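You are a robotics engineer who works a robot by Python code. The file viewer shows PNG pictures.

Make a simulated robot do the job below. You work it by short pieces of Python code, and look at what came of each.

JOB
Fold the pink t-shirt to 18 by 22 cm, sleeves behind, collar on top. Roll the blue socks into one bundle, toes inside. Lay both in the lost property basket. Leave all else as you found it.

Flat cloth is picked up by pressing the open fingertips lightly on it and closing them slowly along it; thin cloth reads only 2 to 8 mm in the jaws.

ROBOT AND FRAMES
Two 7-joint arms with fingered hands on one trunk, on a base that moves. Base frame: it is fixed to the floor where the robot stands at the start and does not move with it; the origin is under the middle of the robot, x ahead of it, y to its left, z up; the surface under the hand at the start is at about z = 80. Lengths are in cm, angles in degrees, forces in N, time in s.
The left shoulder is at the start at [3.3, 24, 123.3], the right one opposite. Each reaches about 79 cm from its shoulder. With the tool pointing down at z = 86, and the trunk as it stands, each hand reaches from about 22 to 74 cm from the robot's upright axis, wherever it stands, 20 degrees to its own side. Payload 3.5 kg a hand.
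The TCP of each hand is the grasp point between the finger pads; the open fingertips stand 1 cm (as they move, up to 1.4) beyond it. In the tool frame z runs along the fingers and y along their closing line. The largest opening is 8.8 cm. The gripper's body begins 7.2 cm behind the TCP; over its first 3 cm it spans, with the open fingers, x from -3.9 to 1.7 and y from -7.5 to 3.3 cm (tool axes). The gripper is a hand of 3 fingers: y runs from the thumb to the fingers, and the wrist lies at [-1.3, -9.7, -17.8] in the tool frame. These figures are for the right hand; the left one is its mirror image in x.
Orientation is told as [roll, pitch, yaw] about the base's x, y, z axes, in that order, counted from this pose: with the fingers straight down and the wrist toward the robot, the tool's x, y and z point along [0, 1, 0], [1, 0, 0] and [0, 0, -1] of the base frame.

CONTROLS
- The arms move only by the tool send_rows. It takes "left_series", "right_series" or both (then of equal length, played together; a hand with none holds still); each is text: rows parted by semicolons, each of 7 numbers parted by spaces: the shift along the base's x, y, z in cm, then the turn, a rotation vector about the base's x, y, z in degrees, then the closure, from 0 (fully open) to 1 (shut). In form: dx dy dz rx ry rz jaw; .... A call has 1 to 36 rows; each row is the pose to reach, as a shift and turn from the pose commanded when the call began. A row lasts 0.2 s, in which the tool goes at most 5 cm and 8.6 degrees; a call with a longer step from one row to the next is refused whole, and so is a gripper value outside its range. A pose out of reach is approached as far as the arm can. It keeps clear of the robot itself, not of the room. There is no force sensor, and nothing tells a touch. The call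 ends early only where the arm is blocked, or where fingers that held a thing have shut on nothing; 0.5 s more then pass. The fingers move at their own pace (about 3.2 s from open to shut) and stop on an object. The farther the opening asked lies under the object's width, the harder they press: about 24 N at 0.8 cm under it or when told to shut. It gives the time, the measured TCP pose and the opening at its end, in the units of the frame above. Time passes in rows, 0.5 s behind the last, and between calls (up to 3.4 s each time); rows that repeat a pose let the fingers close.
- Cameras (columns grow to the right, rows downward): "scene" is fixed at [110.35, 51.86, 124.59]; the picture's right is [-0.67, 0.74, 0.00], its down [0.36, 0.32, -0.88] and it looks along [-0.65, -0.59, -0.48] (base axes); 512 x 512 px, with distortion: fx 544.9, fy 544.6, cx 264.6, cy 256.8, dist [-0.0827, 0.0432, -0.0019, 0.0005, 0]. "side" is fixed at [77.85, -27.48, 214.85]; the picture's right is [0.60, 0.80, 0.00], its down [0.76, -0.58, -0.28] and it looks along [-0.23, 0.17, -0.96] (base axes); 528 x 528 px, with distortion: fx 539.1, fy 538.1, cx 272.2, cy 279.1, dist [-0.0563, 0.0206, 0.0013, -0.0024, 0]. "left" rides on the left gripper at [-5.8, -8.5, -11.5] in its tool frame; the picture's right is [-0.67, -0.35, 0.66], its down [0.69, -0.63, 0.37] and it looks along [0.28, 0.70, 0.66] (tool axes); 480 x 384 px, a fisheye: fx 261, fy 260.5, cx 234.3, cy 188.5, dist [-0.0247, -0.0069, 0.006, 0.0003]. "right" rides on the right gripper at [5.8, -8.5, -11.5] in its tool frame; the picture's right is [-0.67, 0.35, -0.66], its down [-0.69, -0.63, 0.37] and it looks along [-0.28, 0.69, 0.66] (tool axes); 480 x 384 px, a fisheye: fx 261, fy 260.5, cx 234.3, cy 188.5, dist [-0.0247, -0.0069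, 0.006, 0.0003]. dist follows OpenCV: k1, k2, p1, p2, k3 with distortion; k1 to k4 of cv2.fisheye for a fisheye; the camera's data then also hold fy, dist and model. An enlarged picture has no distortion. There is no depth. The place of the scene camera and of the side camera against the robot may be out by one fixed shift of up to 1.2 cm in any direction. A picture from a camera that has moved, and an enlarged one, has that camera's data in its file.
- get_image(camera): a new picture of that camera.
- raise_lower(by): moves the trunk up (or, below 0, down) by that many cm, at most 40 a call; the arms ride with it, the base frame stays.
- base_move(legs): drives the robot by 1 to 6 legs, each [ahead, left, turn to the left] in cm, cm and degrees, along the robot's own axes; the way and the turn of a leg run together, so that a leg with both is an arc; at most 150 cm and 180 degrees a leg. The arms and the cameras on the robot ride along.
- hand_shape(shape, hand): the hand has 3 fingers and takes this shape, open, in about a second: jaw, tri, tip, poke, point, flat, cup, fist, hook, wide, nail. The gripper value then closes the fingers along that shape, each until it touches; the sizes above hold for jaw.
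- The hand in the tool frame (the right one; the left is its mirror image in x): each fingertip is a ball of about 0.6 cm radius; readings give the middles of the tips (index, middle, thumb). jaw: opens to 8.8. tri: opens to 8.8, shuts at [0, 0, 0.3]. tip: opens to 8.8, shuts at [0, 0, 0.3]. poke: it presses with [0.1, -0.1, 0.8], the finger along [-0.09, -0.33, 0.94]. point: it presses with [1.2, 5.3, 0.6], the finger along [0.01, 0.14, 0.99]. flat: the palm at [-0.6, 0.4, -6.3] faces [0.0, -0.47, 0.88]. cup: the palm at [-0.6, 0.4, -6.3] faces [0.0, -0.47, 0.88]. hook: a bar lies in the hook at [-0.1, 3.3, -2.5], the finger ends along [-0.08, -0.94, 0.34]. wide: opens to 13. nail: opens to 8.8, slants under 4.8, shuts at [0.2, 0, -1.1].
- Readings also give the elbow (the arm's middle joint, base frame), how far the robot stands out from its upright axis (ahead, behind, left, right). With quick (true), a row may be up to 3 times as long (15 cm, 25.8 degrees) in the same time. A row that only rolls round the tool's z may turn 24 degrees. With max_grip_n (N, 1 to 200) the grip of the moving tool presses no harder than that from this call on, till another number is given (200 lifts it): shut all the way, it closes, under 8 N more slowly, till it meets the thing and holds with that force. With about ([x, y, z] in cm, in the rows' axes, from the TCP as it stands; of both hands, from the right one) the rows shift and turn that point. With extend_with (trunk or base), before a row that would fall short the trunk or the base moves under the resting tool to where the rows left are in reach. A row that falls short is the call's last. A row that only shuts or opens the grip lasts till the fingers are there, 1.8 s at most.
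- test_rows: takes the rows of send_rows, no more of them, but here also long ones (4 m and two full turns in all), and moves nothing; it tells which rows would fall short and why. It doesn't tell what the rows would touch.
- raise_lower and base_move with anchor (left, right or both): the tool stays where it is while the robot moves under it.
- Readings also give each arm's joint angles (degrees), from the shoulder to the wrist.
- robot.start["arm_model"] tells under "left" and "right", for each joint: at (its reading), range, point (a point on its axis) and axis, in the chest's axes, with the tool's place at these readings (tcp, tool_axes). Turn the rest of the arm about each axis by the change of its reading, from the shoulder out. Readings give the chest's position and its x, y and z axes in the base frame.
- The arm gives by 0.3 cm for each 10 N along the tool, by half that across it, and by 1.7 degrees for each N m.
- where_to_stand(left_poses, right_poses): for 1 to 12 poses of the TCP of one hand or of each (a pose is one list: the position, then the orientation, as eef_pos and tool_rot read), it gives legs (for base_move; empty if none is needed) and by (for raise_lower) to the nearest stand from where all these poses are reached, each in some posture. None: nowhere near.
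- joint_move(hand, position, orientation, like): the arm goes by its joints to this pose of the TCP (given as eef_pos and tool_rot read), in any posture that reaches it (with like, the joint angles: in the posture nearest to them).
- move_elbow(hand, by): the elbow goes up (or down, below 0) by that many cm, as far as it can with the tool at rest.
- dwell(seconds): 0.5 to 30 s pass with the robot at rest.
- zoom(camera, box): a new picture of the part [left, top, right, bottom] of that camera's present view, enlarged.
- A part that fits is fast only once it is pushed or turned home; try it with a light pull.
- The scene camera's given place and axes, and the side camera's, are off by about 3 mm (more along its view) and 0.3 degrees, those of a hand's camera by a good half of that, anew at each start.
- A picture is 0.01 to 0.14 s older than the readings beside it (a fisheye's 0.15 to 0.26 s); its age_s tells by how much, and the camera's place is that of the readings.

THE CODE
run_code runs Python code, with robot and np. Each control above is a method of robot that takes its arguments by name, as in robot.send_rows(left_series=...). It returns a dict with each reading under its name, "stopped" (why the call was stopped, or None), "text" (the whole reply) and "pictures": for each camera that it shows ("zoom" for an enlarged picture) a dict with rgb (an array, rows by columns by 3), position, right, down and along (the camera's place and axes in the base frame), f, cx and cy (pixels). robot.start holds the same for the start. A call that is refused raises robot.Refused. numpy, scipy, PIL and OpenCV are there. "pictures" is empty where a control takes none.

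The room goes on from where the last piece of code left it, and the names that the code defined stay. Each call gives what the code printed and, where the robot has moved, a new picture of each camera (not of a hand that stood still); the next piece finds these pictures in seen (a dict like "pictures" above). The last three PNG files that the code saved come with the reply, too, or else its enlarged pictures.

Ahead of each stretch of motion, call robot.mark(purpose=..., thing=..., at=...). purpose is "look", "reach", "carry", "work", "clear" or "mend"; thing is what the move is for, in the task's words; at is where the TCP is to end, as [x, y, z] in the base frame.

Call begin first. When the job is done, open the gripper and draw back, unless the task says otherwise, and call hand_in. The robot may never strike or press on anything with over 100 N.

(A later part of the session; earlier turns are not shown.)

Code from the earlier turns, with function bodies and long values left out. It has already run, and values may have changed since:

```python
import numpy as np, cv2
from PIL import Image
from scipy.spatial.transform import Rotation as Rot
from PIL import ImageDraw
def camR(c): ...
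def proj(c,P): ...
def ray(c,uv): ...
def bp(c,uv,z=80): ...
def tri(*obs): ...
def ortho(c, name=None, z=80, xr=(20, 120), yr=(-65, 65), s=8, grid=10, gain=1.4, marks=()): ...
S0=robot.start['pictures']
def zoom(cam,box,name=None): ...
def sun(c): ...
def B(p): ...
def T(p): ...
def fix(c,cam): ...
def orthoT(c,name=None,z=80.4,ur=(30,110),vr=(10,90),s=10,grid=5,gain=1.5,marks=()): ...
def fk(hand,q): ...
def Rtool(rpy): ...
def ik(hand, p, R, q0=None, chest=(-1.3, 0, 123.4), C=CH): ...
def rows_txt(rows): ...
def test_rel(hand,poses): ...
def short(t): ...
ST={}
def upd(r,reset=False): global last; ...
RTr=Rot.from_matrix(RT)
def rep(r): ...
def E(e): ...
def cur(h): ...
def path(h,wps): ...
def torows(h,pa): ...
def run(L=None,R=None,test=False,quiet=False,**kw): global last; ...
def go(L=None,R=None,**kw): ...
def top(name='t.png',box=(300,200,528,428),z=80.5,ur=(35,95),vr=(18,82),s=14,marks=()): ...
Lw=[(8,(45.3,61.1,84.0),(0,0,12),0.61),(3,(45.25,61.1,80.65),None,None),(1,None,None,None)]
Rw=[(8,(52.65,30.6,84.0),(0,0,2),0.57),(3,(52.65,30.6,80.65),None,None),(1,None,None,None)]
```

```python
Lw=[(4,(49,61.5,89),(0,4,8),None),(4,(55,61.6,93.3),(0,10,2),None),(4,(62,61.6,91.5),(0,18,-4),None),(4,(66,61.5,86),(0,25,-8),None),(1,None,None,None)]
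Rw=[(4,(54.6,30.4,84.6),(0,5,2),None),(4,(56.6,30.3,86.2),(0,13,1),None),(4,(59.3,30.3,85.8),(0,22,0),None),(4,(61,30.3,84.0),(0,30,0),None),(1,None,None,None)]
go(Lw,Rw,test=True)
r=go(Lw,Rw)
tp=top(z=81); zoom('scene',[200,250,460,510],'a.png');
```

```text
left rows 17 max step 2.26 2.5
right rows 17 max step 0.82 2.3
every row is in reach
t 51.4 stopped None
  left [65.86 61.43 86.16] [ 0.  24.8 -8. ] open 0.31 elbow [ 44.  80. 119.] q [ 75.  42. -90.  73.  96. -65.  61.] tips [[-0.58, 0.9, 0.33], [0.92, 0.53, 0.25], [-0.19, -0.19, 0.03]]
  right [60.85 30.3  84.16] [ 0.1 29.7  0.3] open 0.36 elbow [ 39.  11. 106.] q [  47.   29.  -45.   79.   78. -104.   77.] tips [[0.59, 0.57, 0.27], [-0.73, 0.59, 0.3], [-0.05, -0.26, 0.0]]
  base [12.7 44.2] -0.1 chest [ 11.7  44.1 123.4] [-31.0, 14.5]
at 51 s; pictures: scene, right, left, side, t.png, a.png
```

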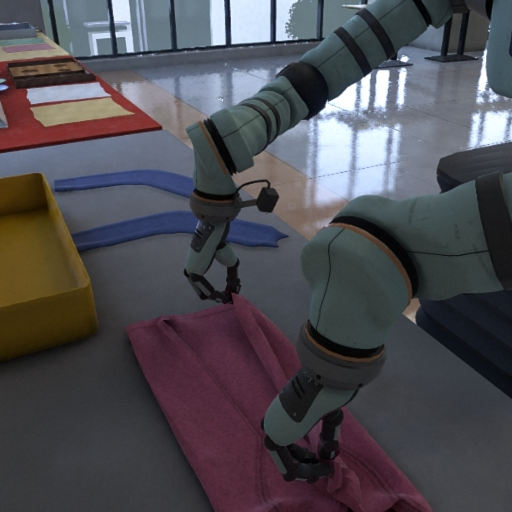

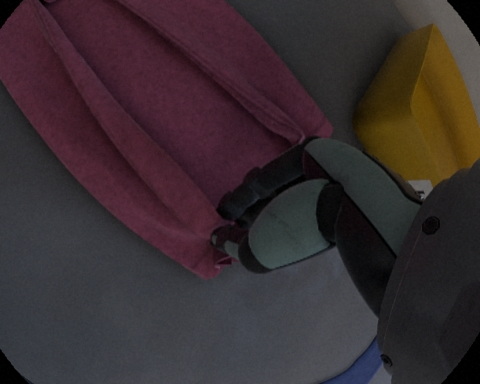

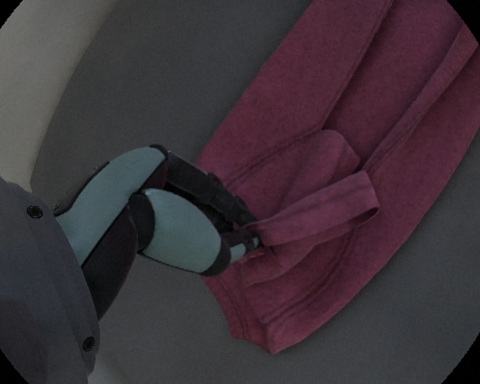

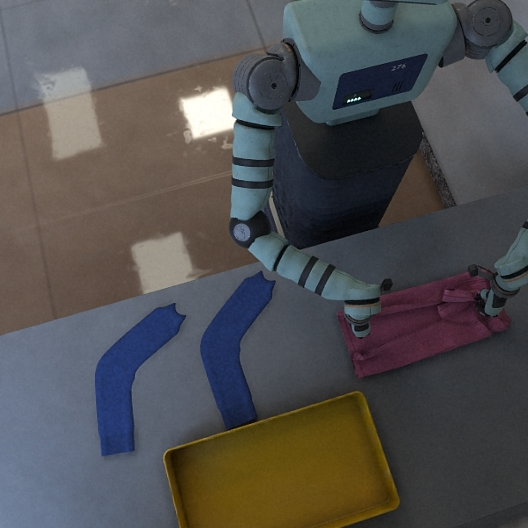

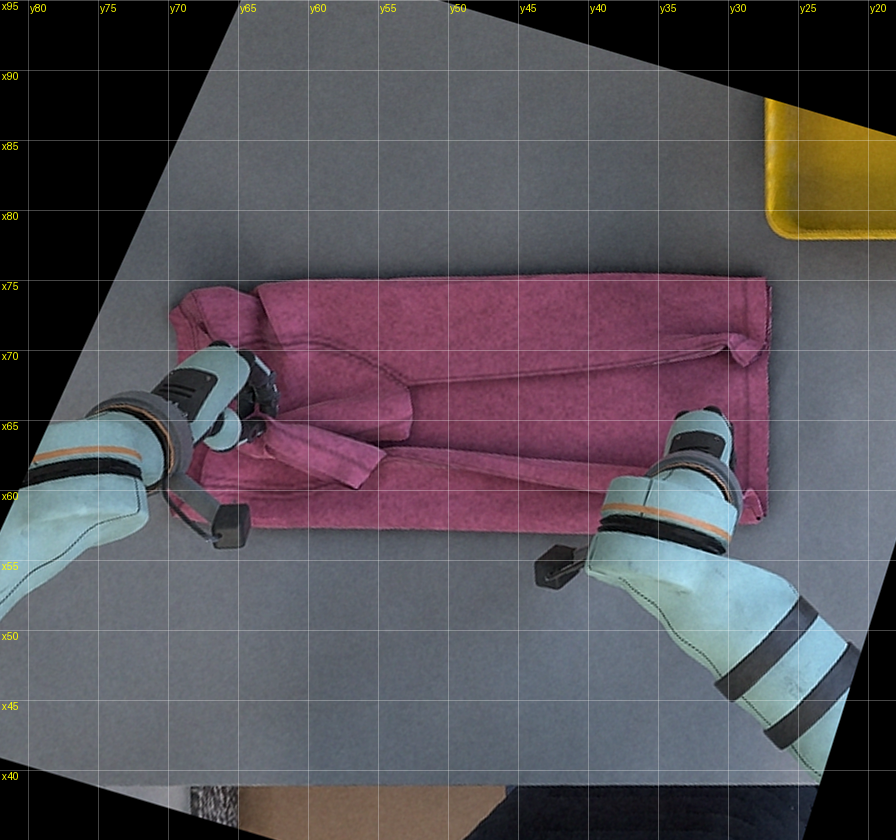

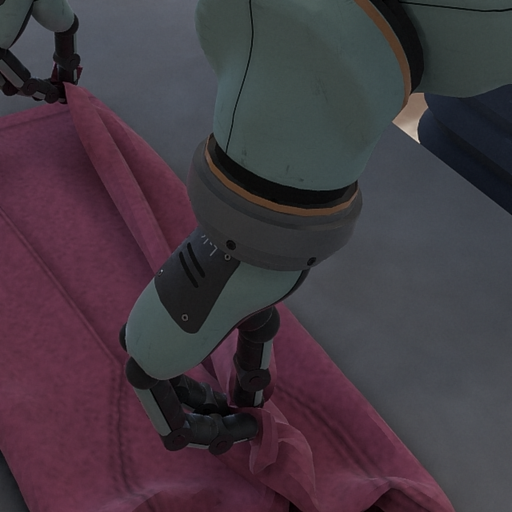

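```python
robot.mark(purpose='work',thing='pink t-shirt',at=B([68.3,61.3,82.4]).round(1).tolist())
r=go([(3,(68.0,61.3,84),(0,22,-10),None),(2,(68.6,61.3,82.3),(0,20,-10),None)],[(3,(62.6,30.3,82.8),(0,24,0),None),(2,(63.2,30.3,81.7),(0,20,0),None)])
tp=top(z=81); zoom('scene',[200,250,460,510],'a.png');
```

```text
t 52.9 stopped None
  left [68.49 61.23 82.48] [ -0.2  19.9 -10.1] open 0.31 elbow [ 44.  78. 116.] q [ 71.  37. -88.  63.  90. -57.  53.] tips [[-0.58, 0.9, 0.33], [0.92, 0.53, 0.25], [-0.19, -0.19, 0.03]]
  right [63.01 30.26 81.86] [ 0.1 20.   0.2] open 0.36 elbow [ 38.  10. 104.] q [ 44.  29. -46.  79.  64. -92.  73.] tips [[0.59, 0.57, 0.27], [-0.73, 0.59, 0.3], [-0.05, -0.26, 0.0]]
  base [12.7 44.2] -0.1 chest [ 11.6  44.1 123.4] [-31.0, 14.5]
at 53 s; pictures: scene, right, left, side, t.png, a.png
```

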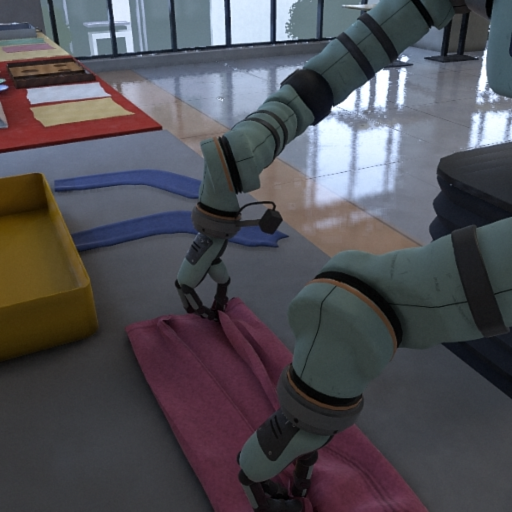

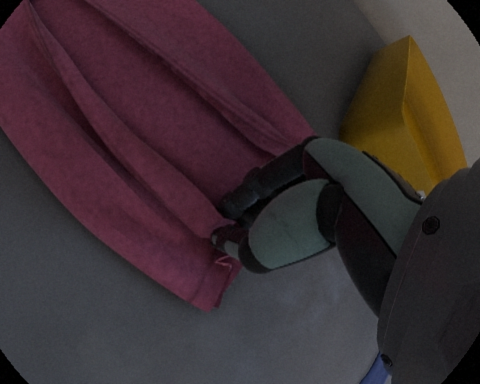

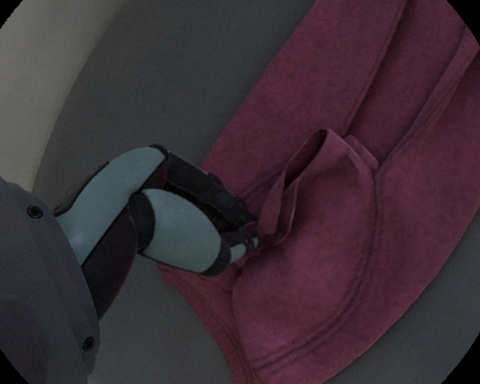

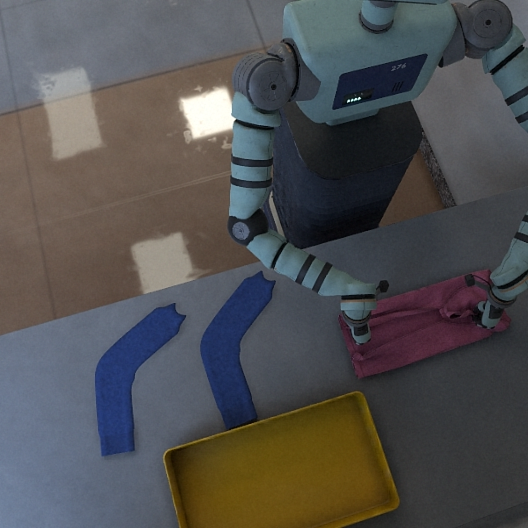

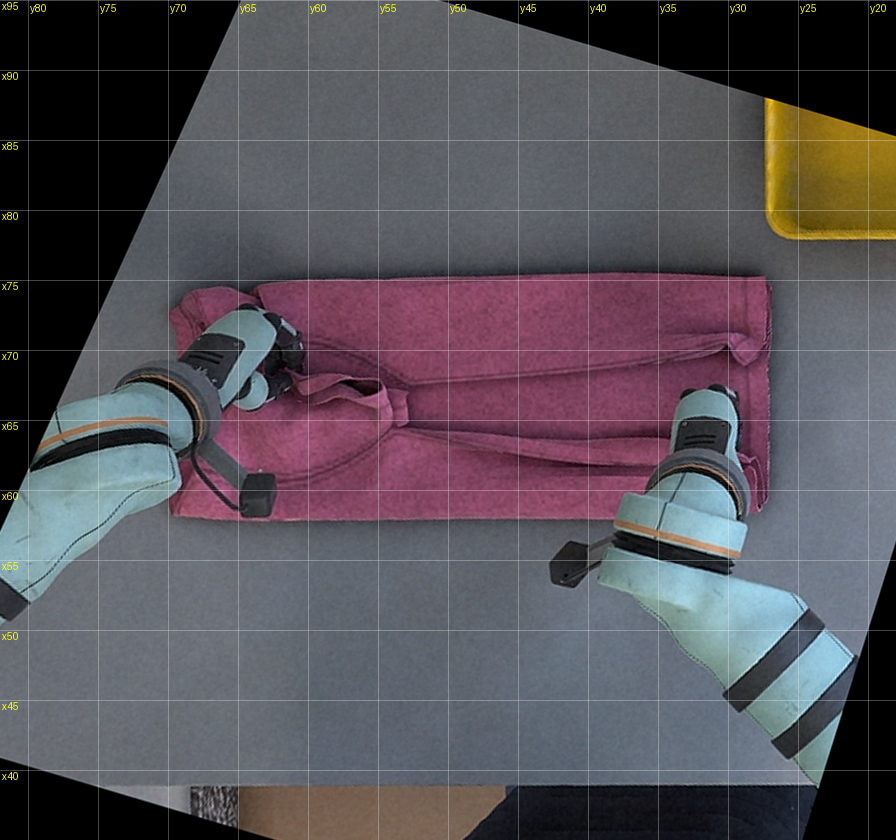

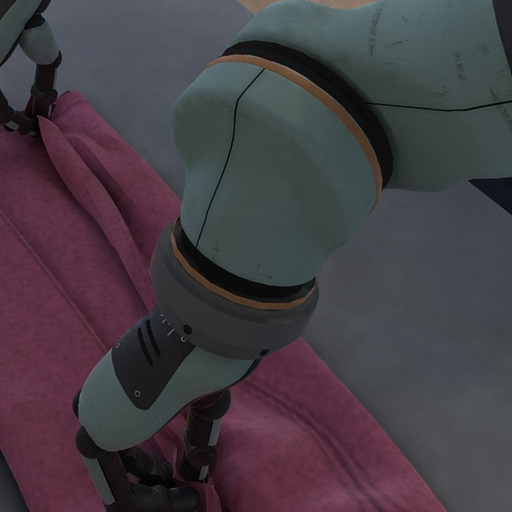

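```python
robot.mark(purpose='clear',thing='pink t-shirt',at=B([68,64,94]).round(1).tolist())
r=go([(4,(69.6,61.1,82.9),(0,10,-10),0.65),(3,(73.0,60.3,83.4),(0,0,-10),None),(5,(71,66,94),(0,-8,-20),0.55)],[(4,(64.3,30.3,82.2),(0,10,0),0.65),(3,(67.5,30.6,82.5),(0,0,0),None),(5,(64,27,94),(0,0,0),0.55)])
tp=top(z=81); zoom('scene',[110,252,370,512],'a.png'); zoom('left',[220,100,460,340],'b.png');
```

```text
t 56.0 stopped None
  left [70.89 65.98 94.1 ] [  0.1  -8.1 -20. ] open 3.87 elbow [ 39.  88. 122.] q [ 72.  62. -86.  92.  57. -35.  62.] tips [[-0.44, 2.43, 0.32], [0.98, 2.56, 0.47], [0.04, -2.58, 0.21]]
  right [63.91 26.99 94.16] [0.1 0.1 0.1] open 3.82 elbow [ 36.   4. 107.] q [ 41.  42. -40. 107.  58. -98.  83.] tips [[0.48, 2.64, 0.44], [-0.93, 2.63, 0.3], [0.03, -2.62, 0.35]]
  base [12.7 44.2] -0.1 chest [ 11.6  44.2 123.4] [-31.0, 14.5]
at 56 s; pictures: scene, right, left, side, t.png, a.png, b.png
```

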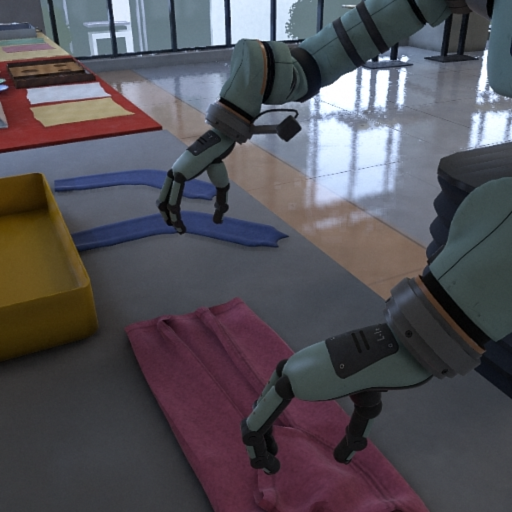

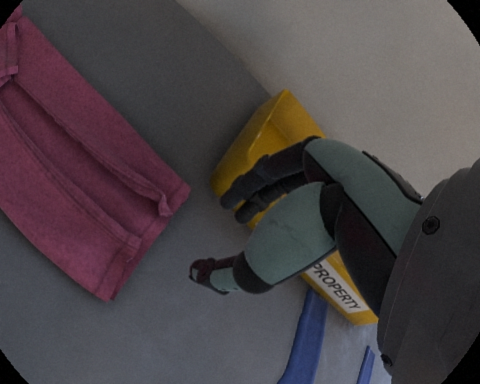

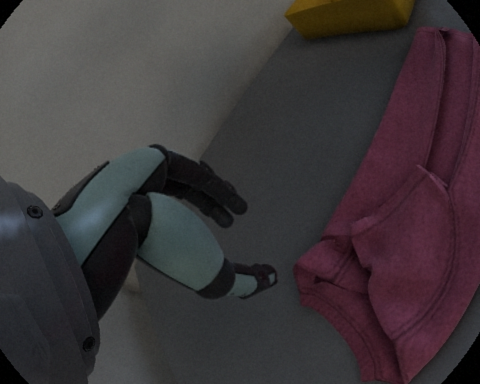

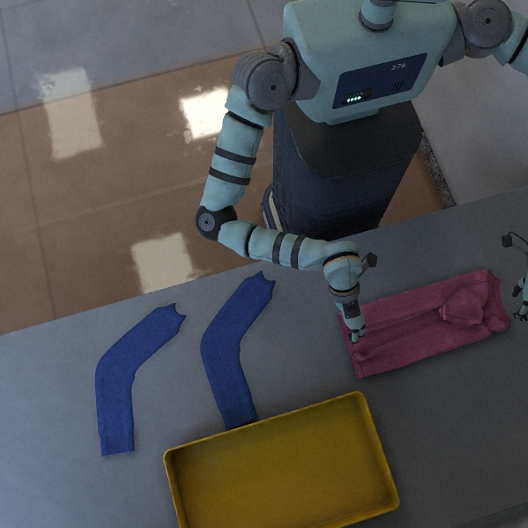

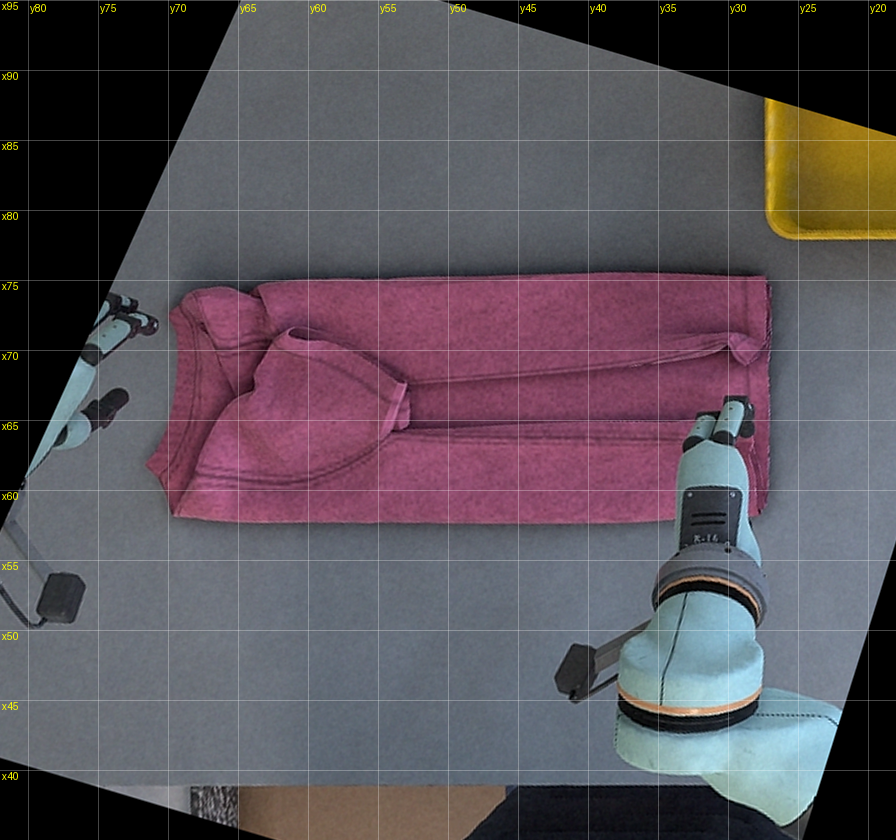

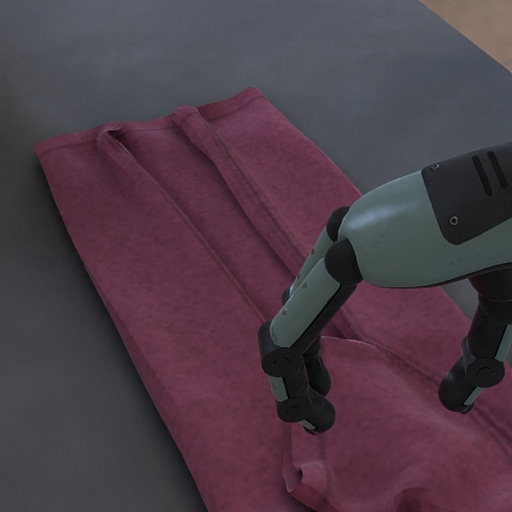

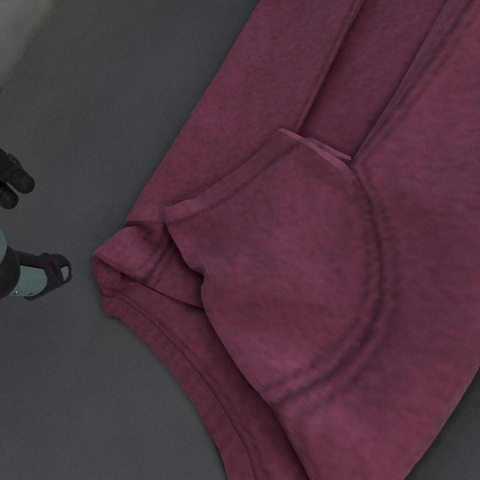

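```python
def pose(p,e): return [*B(p).round(2).tolist(),*(RTr*E(e)).as_euler('xyz',degrees=True).round(1).tolist()]
for yl,yr in ((-90,90),(-70,70),(-55,60),(-45,45)):
    Lp=[pose((72.5,67.5,80.8),(0,0,yl)),pose((72.5,49,99),(0,0,yl)),pose((72.5,31,83),(0,0,yl))]
    Rp=[pose((60,68,80.8),(0,0,yr)),pose((60,49,99),(0,0,yr)),pose((60,31,83),(0,0,yr))]
    w=robot.where_to_stand(left_poses=Lp,right_poses=Rp); print(yl,yr,w['text'][:300])
    Lw=[(1,(72.5,67.5,80.8),(0,0,yl),None),(1,(72.5,62,94),None,None),(1,(72.5,49,99),None,None),(1,(72.5,37,94),None,None),(1,(72.5,31,83),None,None)]
    Rw=[(1,(58,50,92),(0,0,yr/2),None),(1,(60,68,80.8),(0,0,yr),None),(1,(60,62,94),None,None),(1,(60,49,99),None,None),(1,(60,31,83),None,None)]
    go(Lw,None,test=True); go(None,Rw,test=True)
```

```text
-90 90 legs: [[15.0, 0.0, 0.0]]
by: -10.0
left rows 5 max step 14.3 70.4
left hand would fall short: row 1, 2, 4, 5 (row 1: the arm is stretched; short by 2.6 cm and 14.0 degrees; the last pose is in reach with the trunk moved by -25.0 cm; with extend_with the robot looks for a place from which the rows are in reach)
right rows 5 max step 24.08 45.0
right hand would fall short: row 2, 3 (row 2: the arm is stretched; short by 4.3 cm and 10.0 degrees; another posture of the arm reaches the last pose; with extend_with the robot looks for a place from which the rows are in reach)
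-70 70 legs: [[7.5, 0.0, 0.0]]
by: -20.0
left rows 5 max step 14.3 50.6
left hand would fall short: row 1, 5 (row 1: the arm is stretched; short by 0.4 cm and 1.0 degrees; the last pose is in reach with the trunk moved by -20.0 cm; with extend_with the robot looks for a place from which the rows are in reach)
right rows 5 max step 24.08 35.0
right hand would fall short: row 2 (row 2: the arm would meet the robot's body; short by 2.7 cm and 4.0 degrees; another posture of the arm reaches the last pose; with extend_with the robot looks for a place from which the rows are in reach)
-55 60 legs: [[7.5, 0.0, 0.0]]
by: -20.0
left rows 5 max step 14.3 35.9
left hand would fall short: row 5 (row 5: the arm is stretched; short by 6.7 cm and 0.0 degrees; the last pose is in reach with the trunk moved by -15.0 cm; with extend_with the robot looks for a place from which the rows are in reach)
right rows 5 max step 24.08 30.0
right hand would fall short: row 2 (row 2: the arm is stretched; short by 2.1 cm and 3.0 degrees; another posture of the arm reaches the last pose; with extend_with the robot looks for a place from which the rows are in reach)
-45 45 legs: [[7.5, 0.0, 0.0]]
by: -20.0
left rows 5 max step 14.3 26.2
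left hand would fall short: row 5 (row 5: the arm is stretched; short by 5.0 cm and 0.0 degrees; the last pose is in reach with the trunk moved by -15.0 cm; with extend_with the robot looks for a place from which the rows are in reach)
right rows 5 max step 24.08 22.5
right hand would fall short: row 2 (row 2: the arm would meet the robot's body; short by 2.0 cm and 2.0 degrees; another posture of the arm reaches the last pose; with extend_with the robot looks for a place from which the rows are in reach)
at 56 s; pictures: scene, side
```

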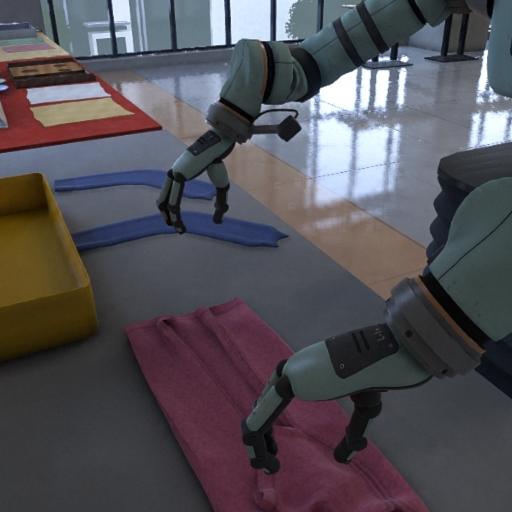

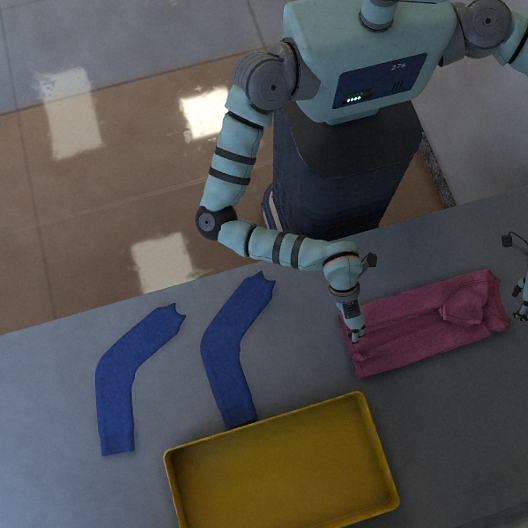

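```python
def Ey(yaw,pit=0,roll=0): return Rot.from_euler('y',pit,degrees=True)*Rot.from_euler('x',roll,degrees=True)*Rot.from_euler('z',yaw,degrees=True)
for dv in (0,4,7,10):
  for pit in (0,-12):
    print('--- base v',44.2+dv,'pitch',pit)
    Lw=[(1,(72.5,67.5-dv,84),Ey(-80,pit),None),(1,(72.5,67.5-dv,80.8),None,None),(1,(72.5,62-dv,94),None,None),(1,(72.5,54-dv,99),None,None),(1,(72.5,49-dv,100),None,None)]
    Rw=[(1,(58,48-dv,92),(0,0,40),None),(1,(60,68-dv,84),Ey(80,0),None),(1,(60,68-dv,80.8),None,None),(1,(60,62-dv,94),None,None),(1,(60,49-dv,100),None,None)]
    for h,W in (('left',Lw),('right',Rw)):
        print(h,short(robot.test_rows(**{h+'_series':rows_txt(torows(h,path(h,W)))})['text'])[:200])
# column front
sc=fix(seen['scene'],'scene'); sd=fix(seen['side'],'side')
zoom('side',[270,90,440,260],'a.png'); zoom('scene',[392,130,512,250],'b.png');
```

```text
--- base v 44.2 pitch 0
left left hand would fall short: row 1, 2 (row 1: the arm is stretched; short by 0.6 cm and 3.0 degrees; another posture of the arm reaches the last pose; with extend_with the robot looks for a place from 
right right hand would fall short: row 2, 3, 4 (row 2: the arm is stretched; short by 2.2 cm and 4.0 degrees; another posture of the arm reaches the last pose; with extend_with the robot looks for a place f
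--- base v 44.2 pitch -12
left every row is in reach
right right hand would fall short: row 2, 3, 4 (row 2: the arm is stretched; short by 2.2 cm and 4.0 degrees; another posture of the arm reaches the last pose; with extend_with the robot looks for a place f
--- base v 48.2 pitch 0
left left hand would fall short: row 2 (row 2: the arm is stretched; short by 3.1 cm and 1.0 degrees; another posture of the arm reaches the last pose; with extend_with the robot looks for a place from whi
right right hand would fall short: row 3 (row 3: the arm is stretched; short by 2.0 cm and 0.0 degrees; another posture of the arm reaches the last pose; with extend_with the robot looks for a place from wh
--- base v 48.2 pitch -12
left every row is in reach
right right hand would fall short: row 3 (row 3: the arm is stretched; short by 2.0 cm and 0.0 degrees; another posture of the arm reaches the last pose; with extend_with the robot looks for a place from wh
--- base v 51.2 pitch 0
left left hand would fall short: row 2 (row 2: the arm is stretched; short by 3.2 cm and 0.0 degrees; another posture of the arm reaches the last pose; with extend_with the robot looks for a place from whi
right every row is in reach
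--- base v 51.2 pitch -12
left every row is in reach
right every row is in reach
--- base v 54.2 pitch 0
left left hand would fall short: row 2 (row 2: the arm is stretched; short by 3.2 cm and 0.0 degrees; another posture of the arm reaches the last pose; with extend_with the robot looks for a place from whi
right every row is in reach
--- base v 54.2 pitch -12
left every row is in reach
right every row is in reach
at 56 s; pictures: scene, side, a.png, b.png
```

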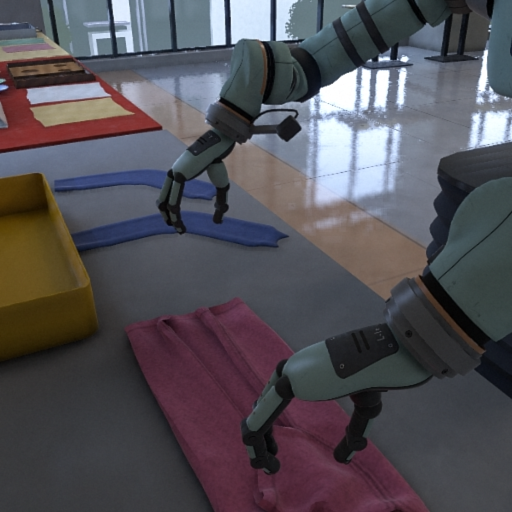

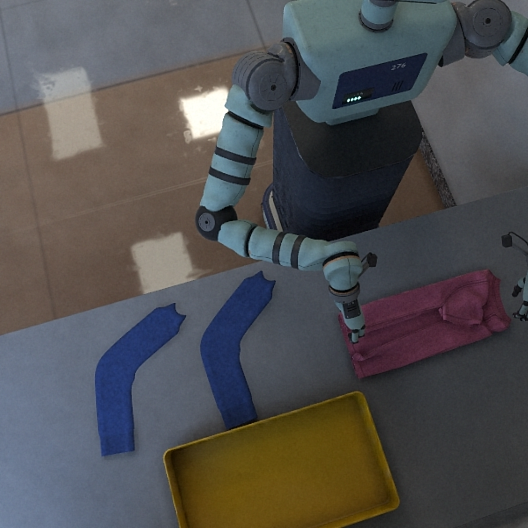

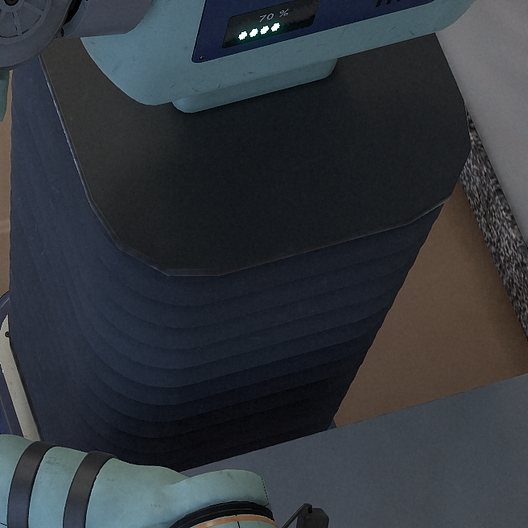

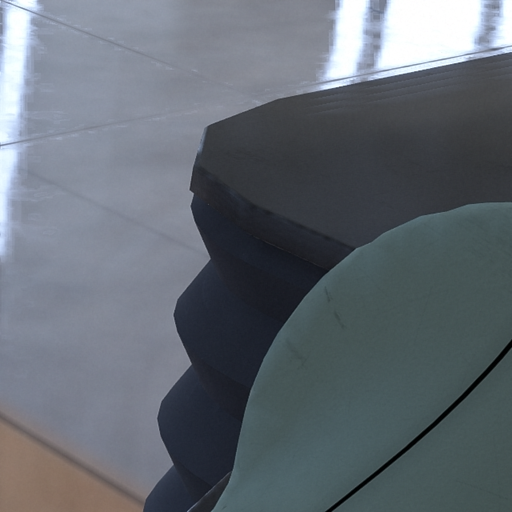

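```python
a=fix(zoom('side',[270,90,440,260]),'side'); b=fix(zoom('scene',[392,130,512,250]),'scene')
for p in [(165,270),(218,270),(115,240)]:
    for q in [(207,127),(197,165)]:
        P,er=tri((a,p),(b,q)); print(p,q,T(P).round(1),er)
for z in (92,94,96): print(z,T(bp(a,(300,256),z)).round(1),T(bp(a,(60,130),z)).round(1))
```

```text
(165, 270) (207, 127) [28.  32.2 99. ] [0.59, 0.59]
(165, 270) (197, 165) [27.8 32.3 97.7] [0.21, 0.21]
(218, 270) (207, 127) [ 30.5  35.3 100.6] [0.02, 0.02]
(218, 270) (197, 165) [30.3 35.4 99.4] [0.38, 0.38]
(115, 240) (207, 127) [24.3 29.2 97.7] [0.08, 0.08]
(115, 240) (197, 165) [24.  29.2 96.4] [0.33, 0.33]
92 [27.3 44.7 92. ] [10.3 29.1 92. ]
94 [28.2 44.  94. ] [11.4 28.7 94. ]
96 [29.1 43.3 96. ] [12.6 28.2 96. ]
at 56 s; pictures: 154_zoom.png, 155_zoom.png
```

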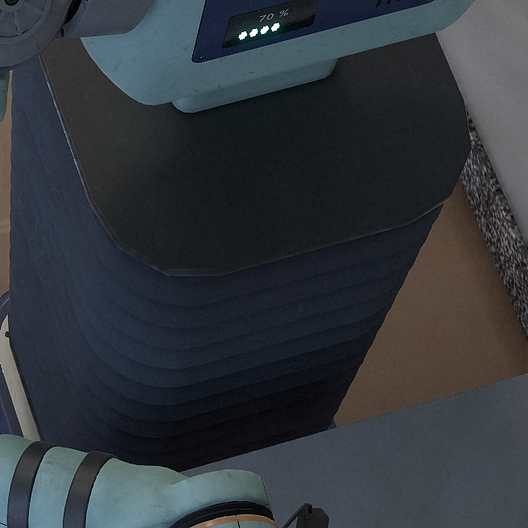

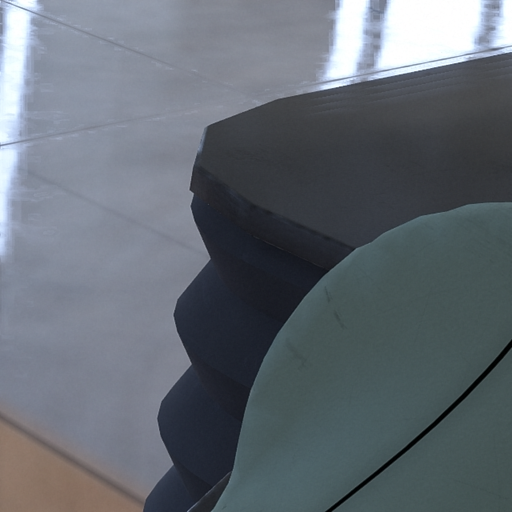

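```python
print('leg foot',T(bp(S0['left'],(140,287),0)).round(0))
def tst(h,W): print(h,short(robot.test_rows(**{h+'_series':rows_txt(torows(h,path(h,W)))})['text'])[:260])
def sh(W,du,dv): return [(n,None if p is None else (p[0]-du,p[1]-dv,p[2]),e,j) for n,p,e,j in W]
for pit in (-4,-10):
  for endroll in (0,15,30):
    L1=[(1,(73,67.8,88),Ey(-85,pit,-6),None),(1,(73,67.8,80.8),None,None),(1,(73,63,89),None,None),(1,(73,56,95.5),Ey(-85,pit,0),None)]
    L2=[(1,(73,36,90),Ey(-85,pit-5,endroll/2),None),(1,(73,31,83),Ey(-85,pit-10,endroll),None),(1,(73,27,83),None,None)]
    R1=[(1,(60,55,92),(0,0,40),None),(1,(60,68.8,88),Ey(85,0,-6),None),(1,(60,68.8,80.8),None,None),(1,(60,63,89),None,None),(1,(60,56,95.5),Ey(85,0,0),None)]
    R2=[(1,(60,36,90),Ey(85,0,endroll/2),None),(1,(60,31,83),Ey(85,0,endroll),None),(1,(60,27,83),None,None)]
    print('pit',pit,'roll',endroll)
    tst('left',sh(L1,2.5,8)+sh(L2,2.5,-7)); tst('right',sh(R1,2.5,8)+sh(R2,2.5,-7))
```

```text
leg foot [ 71. 218.   0.]
pit -4 roll 0
left left hand would fall short: row 7 (row 7: the arm is stretched; short by 1.8 cm and 0.0 degrees; the last pose is in reach with the trunk moved by -10.0 cm; with extend_with the robot looks for a place from which the rows are in reach)
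right every row is in reach
pit -4 roll 15
left left hand would fall short: row 7 (row 7: the arm is stretched; short by 3.9 cm and 0.0 degrees; the last pose is in reach with the trunk moved by -15.0 cm; with extend_with the robot looks for a place from which the rows are in reach)
right every row is in reach
pit -4 roll 30
left left hand would fall short: row 6, 7 (row 6: the arm is stretched; short by 3.0 cm and 5.0 degrees; the last pose is in reach with the trunk moved by -20.0 cm; with extend_with the robot looks for a place from which the rows are in reach)
right every row is in reach
pit -10 roll 0
left every row is in reach
right every row is in reach
pit -10 roll 15
left left hand would fall short: row 7 (row 7: the arm is stretched; short by 0.9 cm and 0.0 degrees; the last pose is in reach with the trunk moved by -10.0 cm; with extend_with the robot looks for a place from which the rows are in reach)
right every row is in reach
pit -10 roll 30
left left hand would fall short: row 6, 7 (row 6: the arm is stretched; short by 0.8 cm and 1.0 degrees; the last pose is in reach with the trunk moved by -15.0 cm; with extend_with the robot looks for a place from which the rows are in reach)
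right every row is in reach
at 56 s; pictures: scene, side
```

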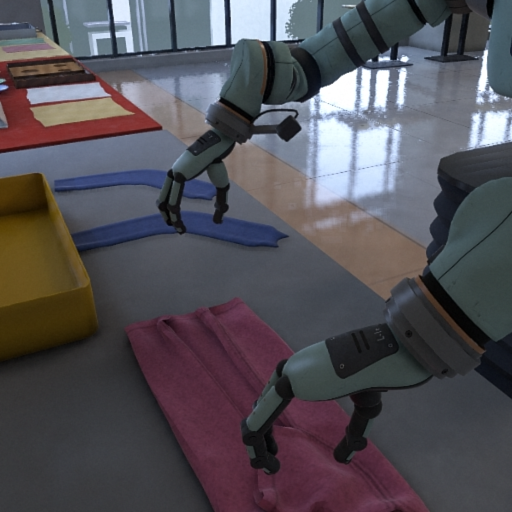

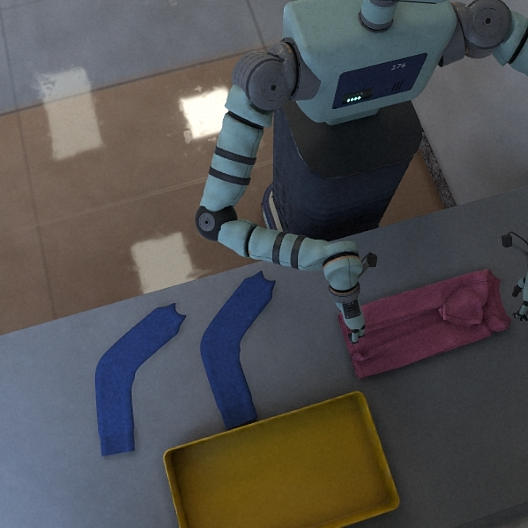

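```python
robot.mark(purpose='reach',thing='pink t-shirt',at=B([73,68,88]).round(1).tolist())
Lw=[(12,(70.5,60,88.5),Ey(-85,-8,-6),0.6)]
Rw=[(6,(60,45,93),(0,0,42),0.6),(6,(57.5,60,88.5),Ey(85,0,-6),None)]
go(Lw,Rw,test=True)
r=go(Lw,Rw)
```

```text
left rows 12 max step 0.68 5.4
right rows 12 max step 3.3 7.2
every row is in reach
t 59.4 stopped None
  left [70.37 60.05 88.62] [  7.5  -6.8 -85.9] open 3.59 elbow [ 42.  81. 114.] q [ 62.  41. -66.  56. 137. -61. -67.] tips [[-0.48, 2.45, 0.32], [0.97, 2.28, 0.47], [-0.05, -2.52, 0.16]]
  right [57.4  60.01 88.67] [-0.4  6.  84.9] open 3.51 elbow [ 43.  28. 109.] q [ 65.   1. -58.  59.  85. -72.  -5.] tips [[0.5, 2.27, 0.46], [-0.92, 2.34, 0.27], [0.1, -2.52, 0.3]]
  base [12.7 44.2] -0.1 chest [ 11.7  44.3 123.4] [-31.0, 14.5]
at 59 s; pictures: scene, right, left, side
```

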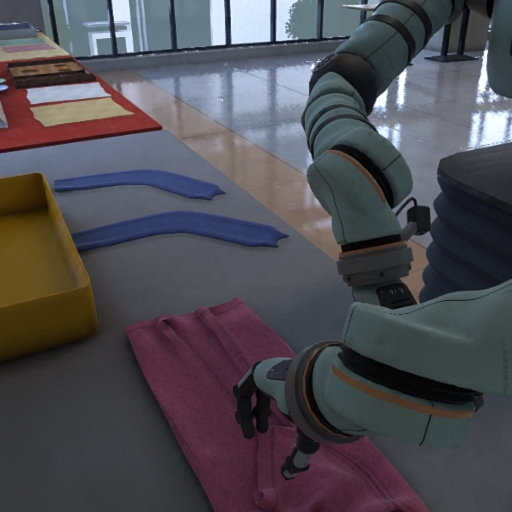

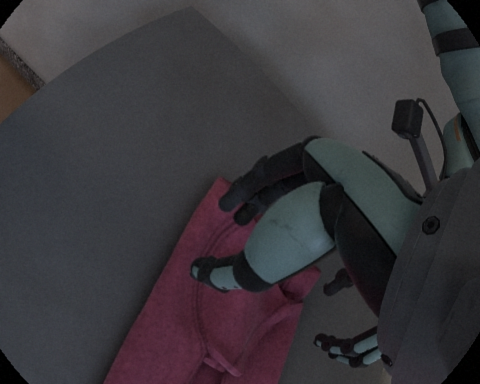

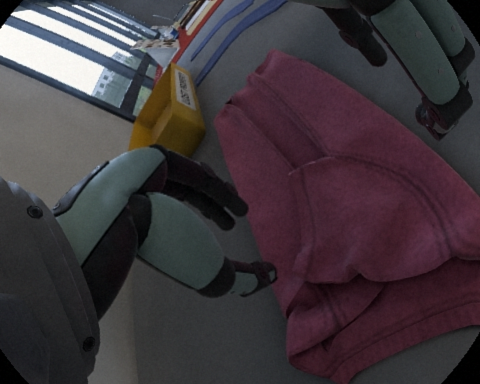

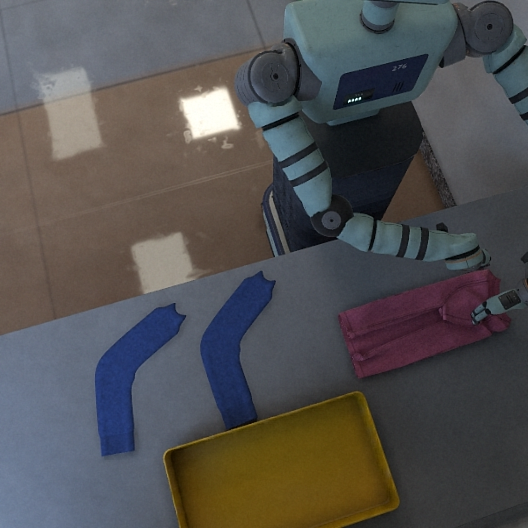

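```python
pre={k:seen[k] for k in ('left','right')}
zl0=zoom('left',[250,230,410,384]); 
def bmove(du,dv,dturn=0,**kw):
    """shift in table axes, turn; keeps the commanded-minus-measured offsets"""
    x,y,hd=last['robot x, y, heading']
    off={h:(T(ST[h][0]-np.array(last[h+'_eef_pos']))) for h in ST}
    d=Rot.from_euler('z',-(hd+dturn/2),degrees=True).apply(B([du,dv,0]))
    if abs(dturn)>1e-3: d=d/np.sinc(dturn/360)
    r=robot.base_move(legs=[[round(float(d[0]),2),round(float(d[1]),2),round(float(dturn),2)]],**kw)
    upd(r,True); rep(r); return r
r=bmove(2.3,7.7)
def both(r,name='o12.png',z=80.8,ur=(52,82),vr=(55,80),s=18,marks=(),gain=1.9):
    ims=[]
    for h in ('left','right'):
        c=r['pictures'][h] if h in r['pictures'] else robot.get_image(camera=h)['pictures'][h]
        orthoT(c,'/tmp/o.png',z=z,ur=ur,vr=vr,s=s,gain=gain,marks=marks); ims.append(np.array(Image.open('/tmp/o.png')))
    Image.fromarray(np.hstack(ims)).save(name)
both(r); both({'pictures':pre},'o34.png'); tp=top(z=81)
```

```text
t 61.1 stopped None
  left [72.86 67.67 88.55] [  7.4  -6.8 -85.9] open 3.59 elbow [ 45.  88. 114.] q [ 62.  41. -66.  56. 137. -61. -67.] tips [[-0.48, 2.45, 0.32], [0.97, 2.28, 0.47], [-0.05, -2.52, 0.16]]
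  right [59.88 67.67 88.63] [-0.3  6.1 84.7] open 3.51 elbow [ 45.  35. 109.] q [ 65.   1. -58.  60.  85. -72.  -5.] tips [[0.5, 2.27, 0.46], [-0.92, 2.34, 0.27], [0.1, -2.52, 0.3]]
  base [14.5 51.9] -0.2 chest [ 14.1  52.1 123.4] [-30.9, 14.5]
at 61 s; pictures: scene, right, left, side, o.png, o34.png, t.png
```

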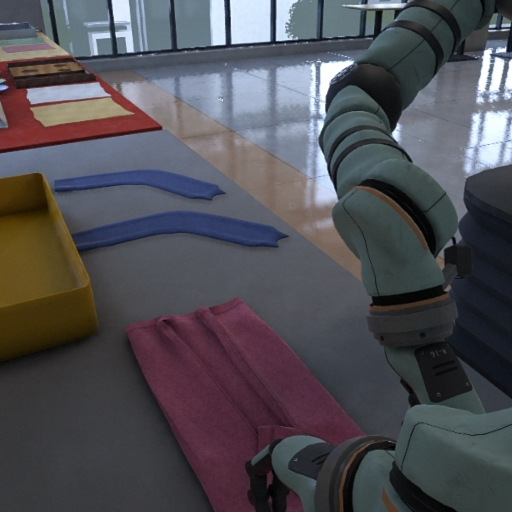

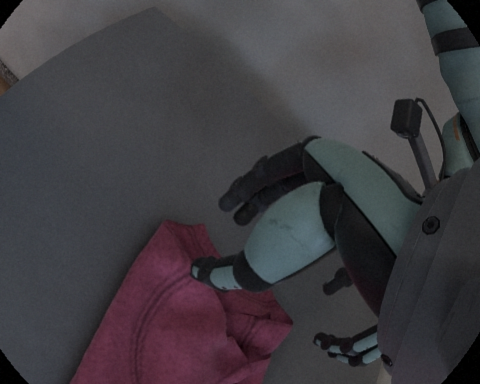

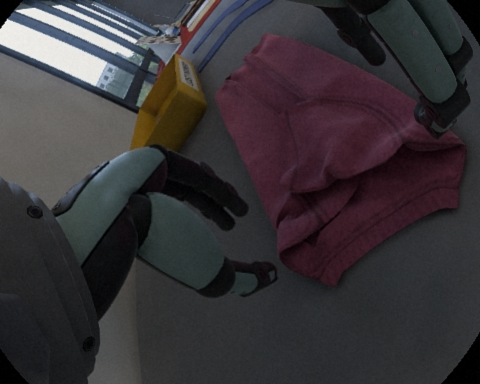

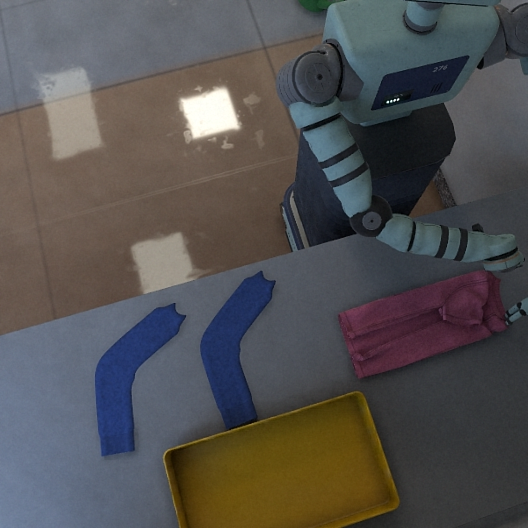

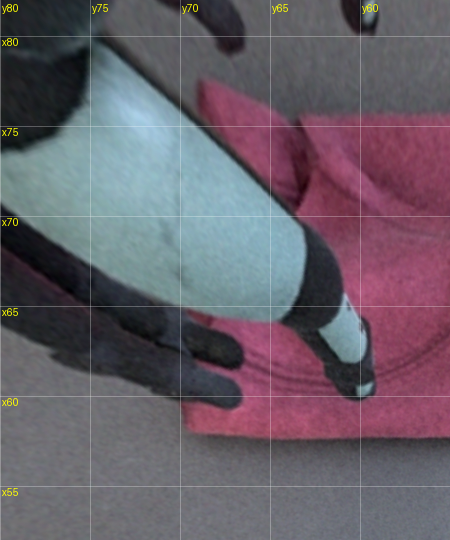

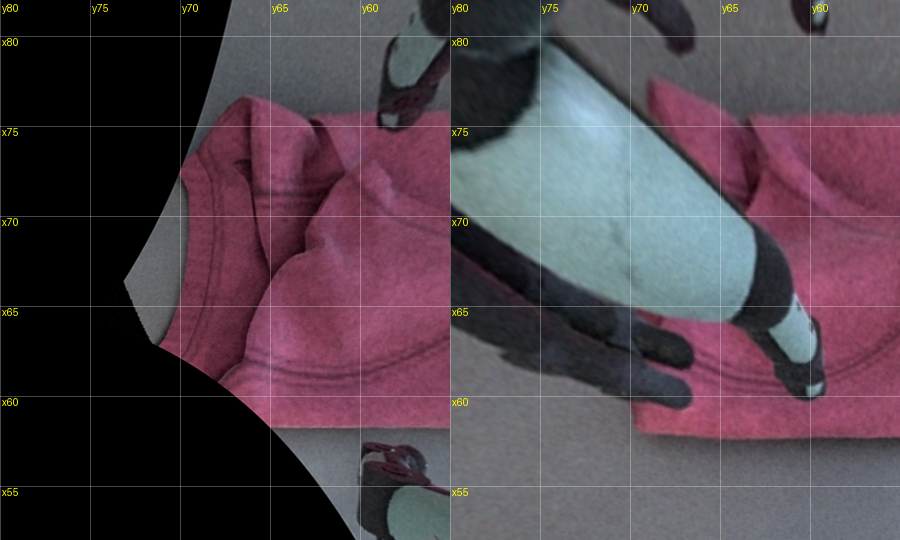

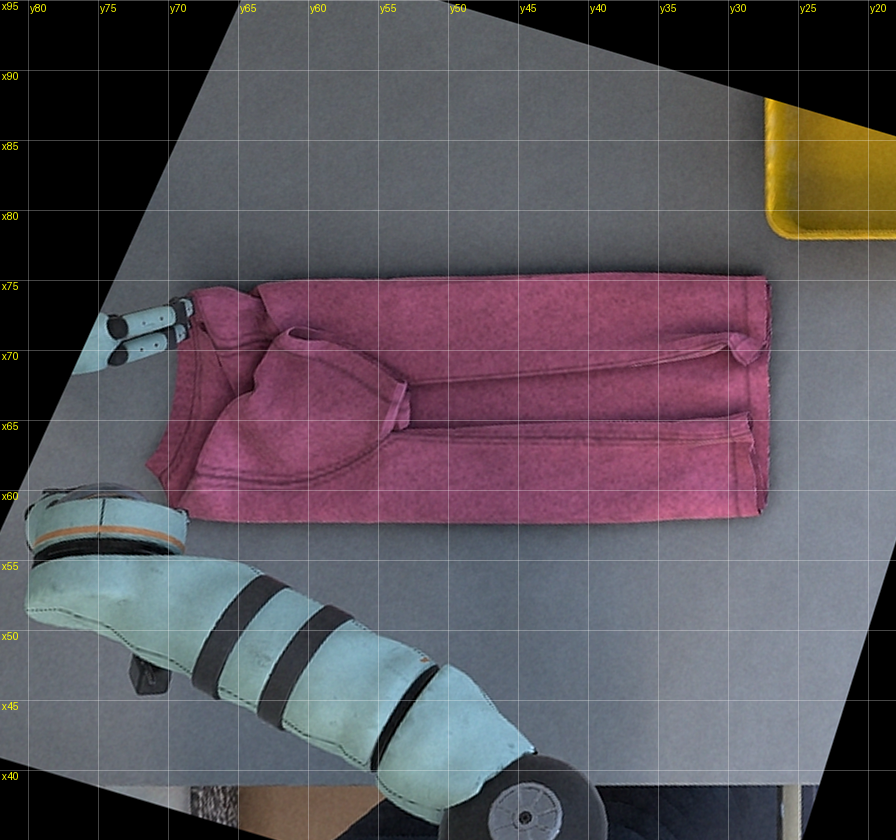

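```python
def orthoI(c,z=80.8,ur=(52,82),vr=(55,80),s=18,grid=5,gain=1.8,marks=()):
    c2=dict(c)
    for k in ('position','right','down','along'): c2[k]=T(c[k])
    im=ortho(c2,None,z,ur,vr,s,grid,gain)
    I=Image.fromarray(im); D=ImageDraw.Draw(I,'RGBA')
    for x in np.arange(np.ceil(ur[0]/grid)*grid,ur[1]+.1,grid):
        D.line([(0,(ur[1]-x)*s),(I.width,(ur[1]-x)*s)],fill=(255,255,255,60)); D.text((2,(ur[1]-x)*s),f'u{x:.0f}',fill=(255,255,0))
    for y in np.arange(np.ceil(vr[0]/grid)*grid,vr[1]+.1,grid):
        D.line([((vr[1]-y)*s,0),((vr[1]-y)*s,I.height)],fill=(255,255,255,60)); D.text(((vr[1]-y)*s+2,2),f'v{y:.0f}',fill=(255,255,0))
    for m in marks:
        u=(vr[1]-m[1])*s; v=(ur[1]-m[0])*s; D.ellipse([u-3,v-3,u+3,v+3],outline=(0,255,0))
    return np.array(I)
def save(name,*ims):
    h=max(i.shape[0] for i in ims)
    Image.fromarray(np.hstack([np.pad(i,((0,h-i.shape[0]),(0,0),(0,0))) for i in ims])).save(name)
def br(c,g=1.9): return np.clip(255*(c['rgb']/255.*g)**0.9,0,255).astype(np.uint8)
a=zoom('left',[255,150,405,300]); b=zoom('right',[130,190,310,370]); c=zoom('left',[370,100,480,220])
save('a.png',br(a),br(zl0)); save('b.png',br(b),br(c))
```

```text
at 61 s; pictures: a.png, b.png
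```

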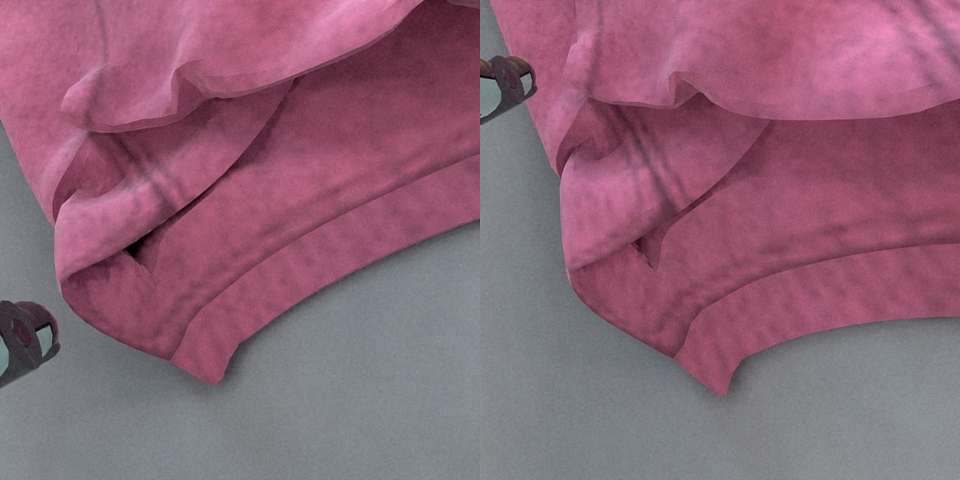

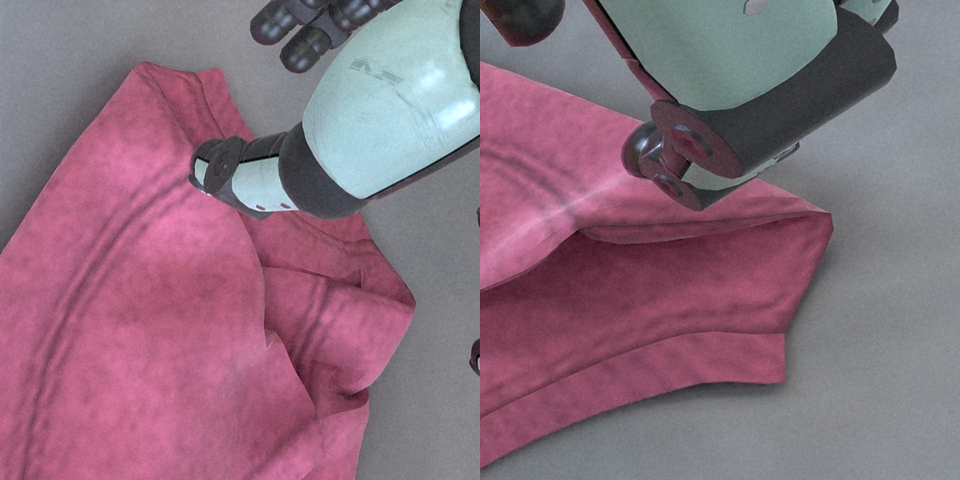

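```python
for nm,o in [('far corner',((a,(62,285)),(zl0,(90,280)),(b,(415,302)))),('far neck',((a,(218,385)),(zl0,(243,396)))),('far neck base',((a,(172,360)),(zl0,(197,358)))),('near corner',((b,(140,63)),(c,(351,213)))),('near neck',((b,(222,69)),(c,(305,382)))),('far pleat',((a,(75,192)),(zl0,(97,150)))),('sleeve kink',((a,(180,68)),(zl0,(197,73)),(b,(270,335))))]:
    P,er=tri(*o); print(nm,T(P).round(2),er)
```

```text
far corner [74.14 66.9  83.7 ] [0.13, 0.13, 0.24]
far neck [73.01 70.22 80.03] [0.06, 0.06]
far neck base [73.64 69.17 80.61] [0.07, 0.07]
near corner [58.53 69.56 80.68] [0.25, 0.25]
near neck [62.09 71.98 80.18] [0.2, 0.2]
far pleat [73.55 62.72 81.54] [0.06, 0.06]
sleeve kink [67.61 63.09 82.89] [0.1, 0.12, 0.19]
at 61 s; pictures: none, as the robot has not moved
```

```python
robot.mark(purpose='reach',thing='pink t-shirt',at=B([73.8,67.2,81.7]).round(1).tolist())
Lw=[(3,(73.8,67.4,85),Ey(-85,-8,-3),0.58),(3,(73.8,67.2,81.8),None,None),(1,None,None,None)]
Rw=[(3,(59.4,68.7,84.5),Ey(88,0,-6),0.58),(3,(59.4,68.7,80.95),None,None),(1,None,None,None)]
go(Lw,Rw,test=True)
r=go(Lw,Rw)
a=zoom('left',[175,160,335,320]); b=zoom('right',[140,160,300,320]); save('a.png',br(a),br(b))
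```

```text
left rows 7 max step 1.33 1.1
right rows 7 max step 1.54 1.1
every row is in reach
t 63.3 stopped None
  left [73.65 67.01 81.92] [  7.7  -3.7 -85.6] open 3.64 elbow [ 46.  83. 111.] q [ 61.  29. -66.  36. 137. -62. -77.] tips [[-0.45, 2.46, 0.29], [0.88, 2.44, 0.41], [-0.05, -2.52, 0.16]]
  right [59.35 68.62 81.18] [-0.2  5.6 87.9] open 3.69 elbow [ 44.  39. 110.] q [ 68.  -6. -74.  38. 100. -53. -26.] tips [[0.49, 2.34, 0.29], [-0.9, 2.52, 0.25], [0.1, -2.52, 0.3]]
  base [14.5 51.9] -0.2 chest [ 13.9  51.8 123.4] [-30.9, 14.5]
at 64 s; pictures: scene, right, left, side, a.png
```

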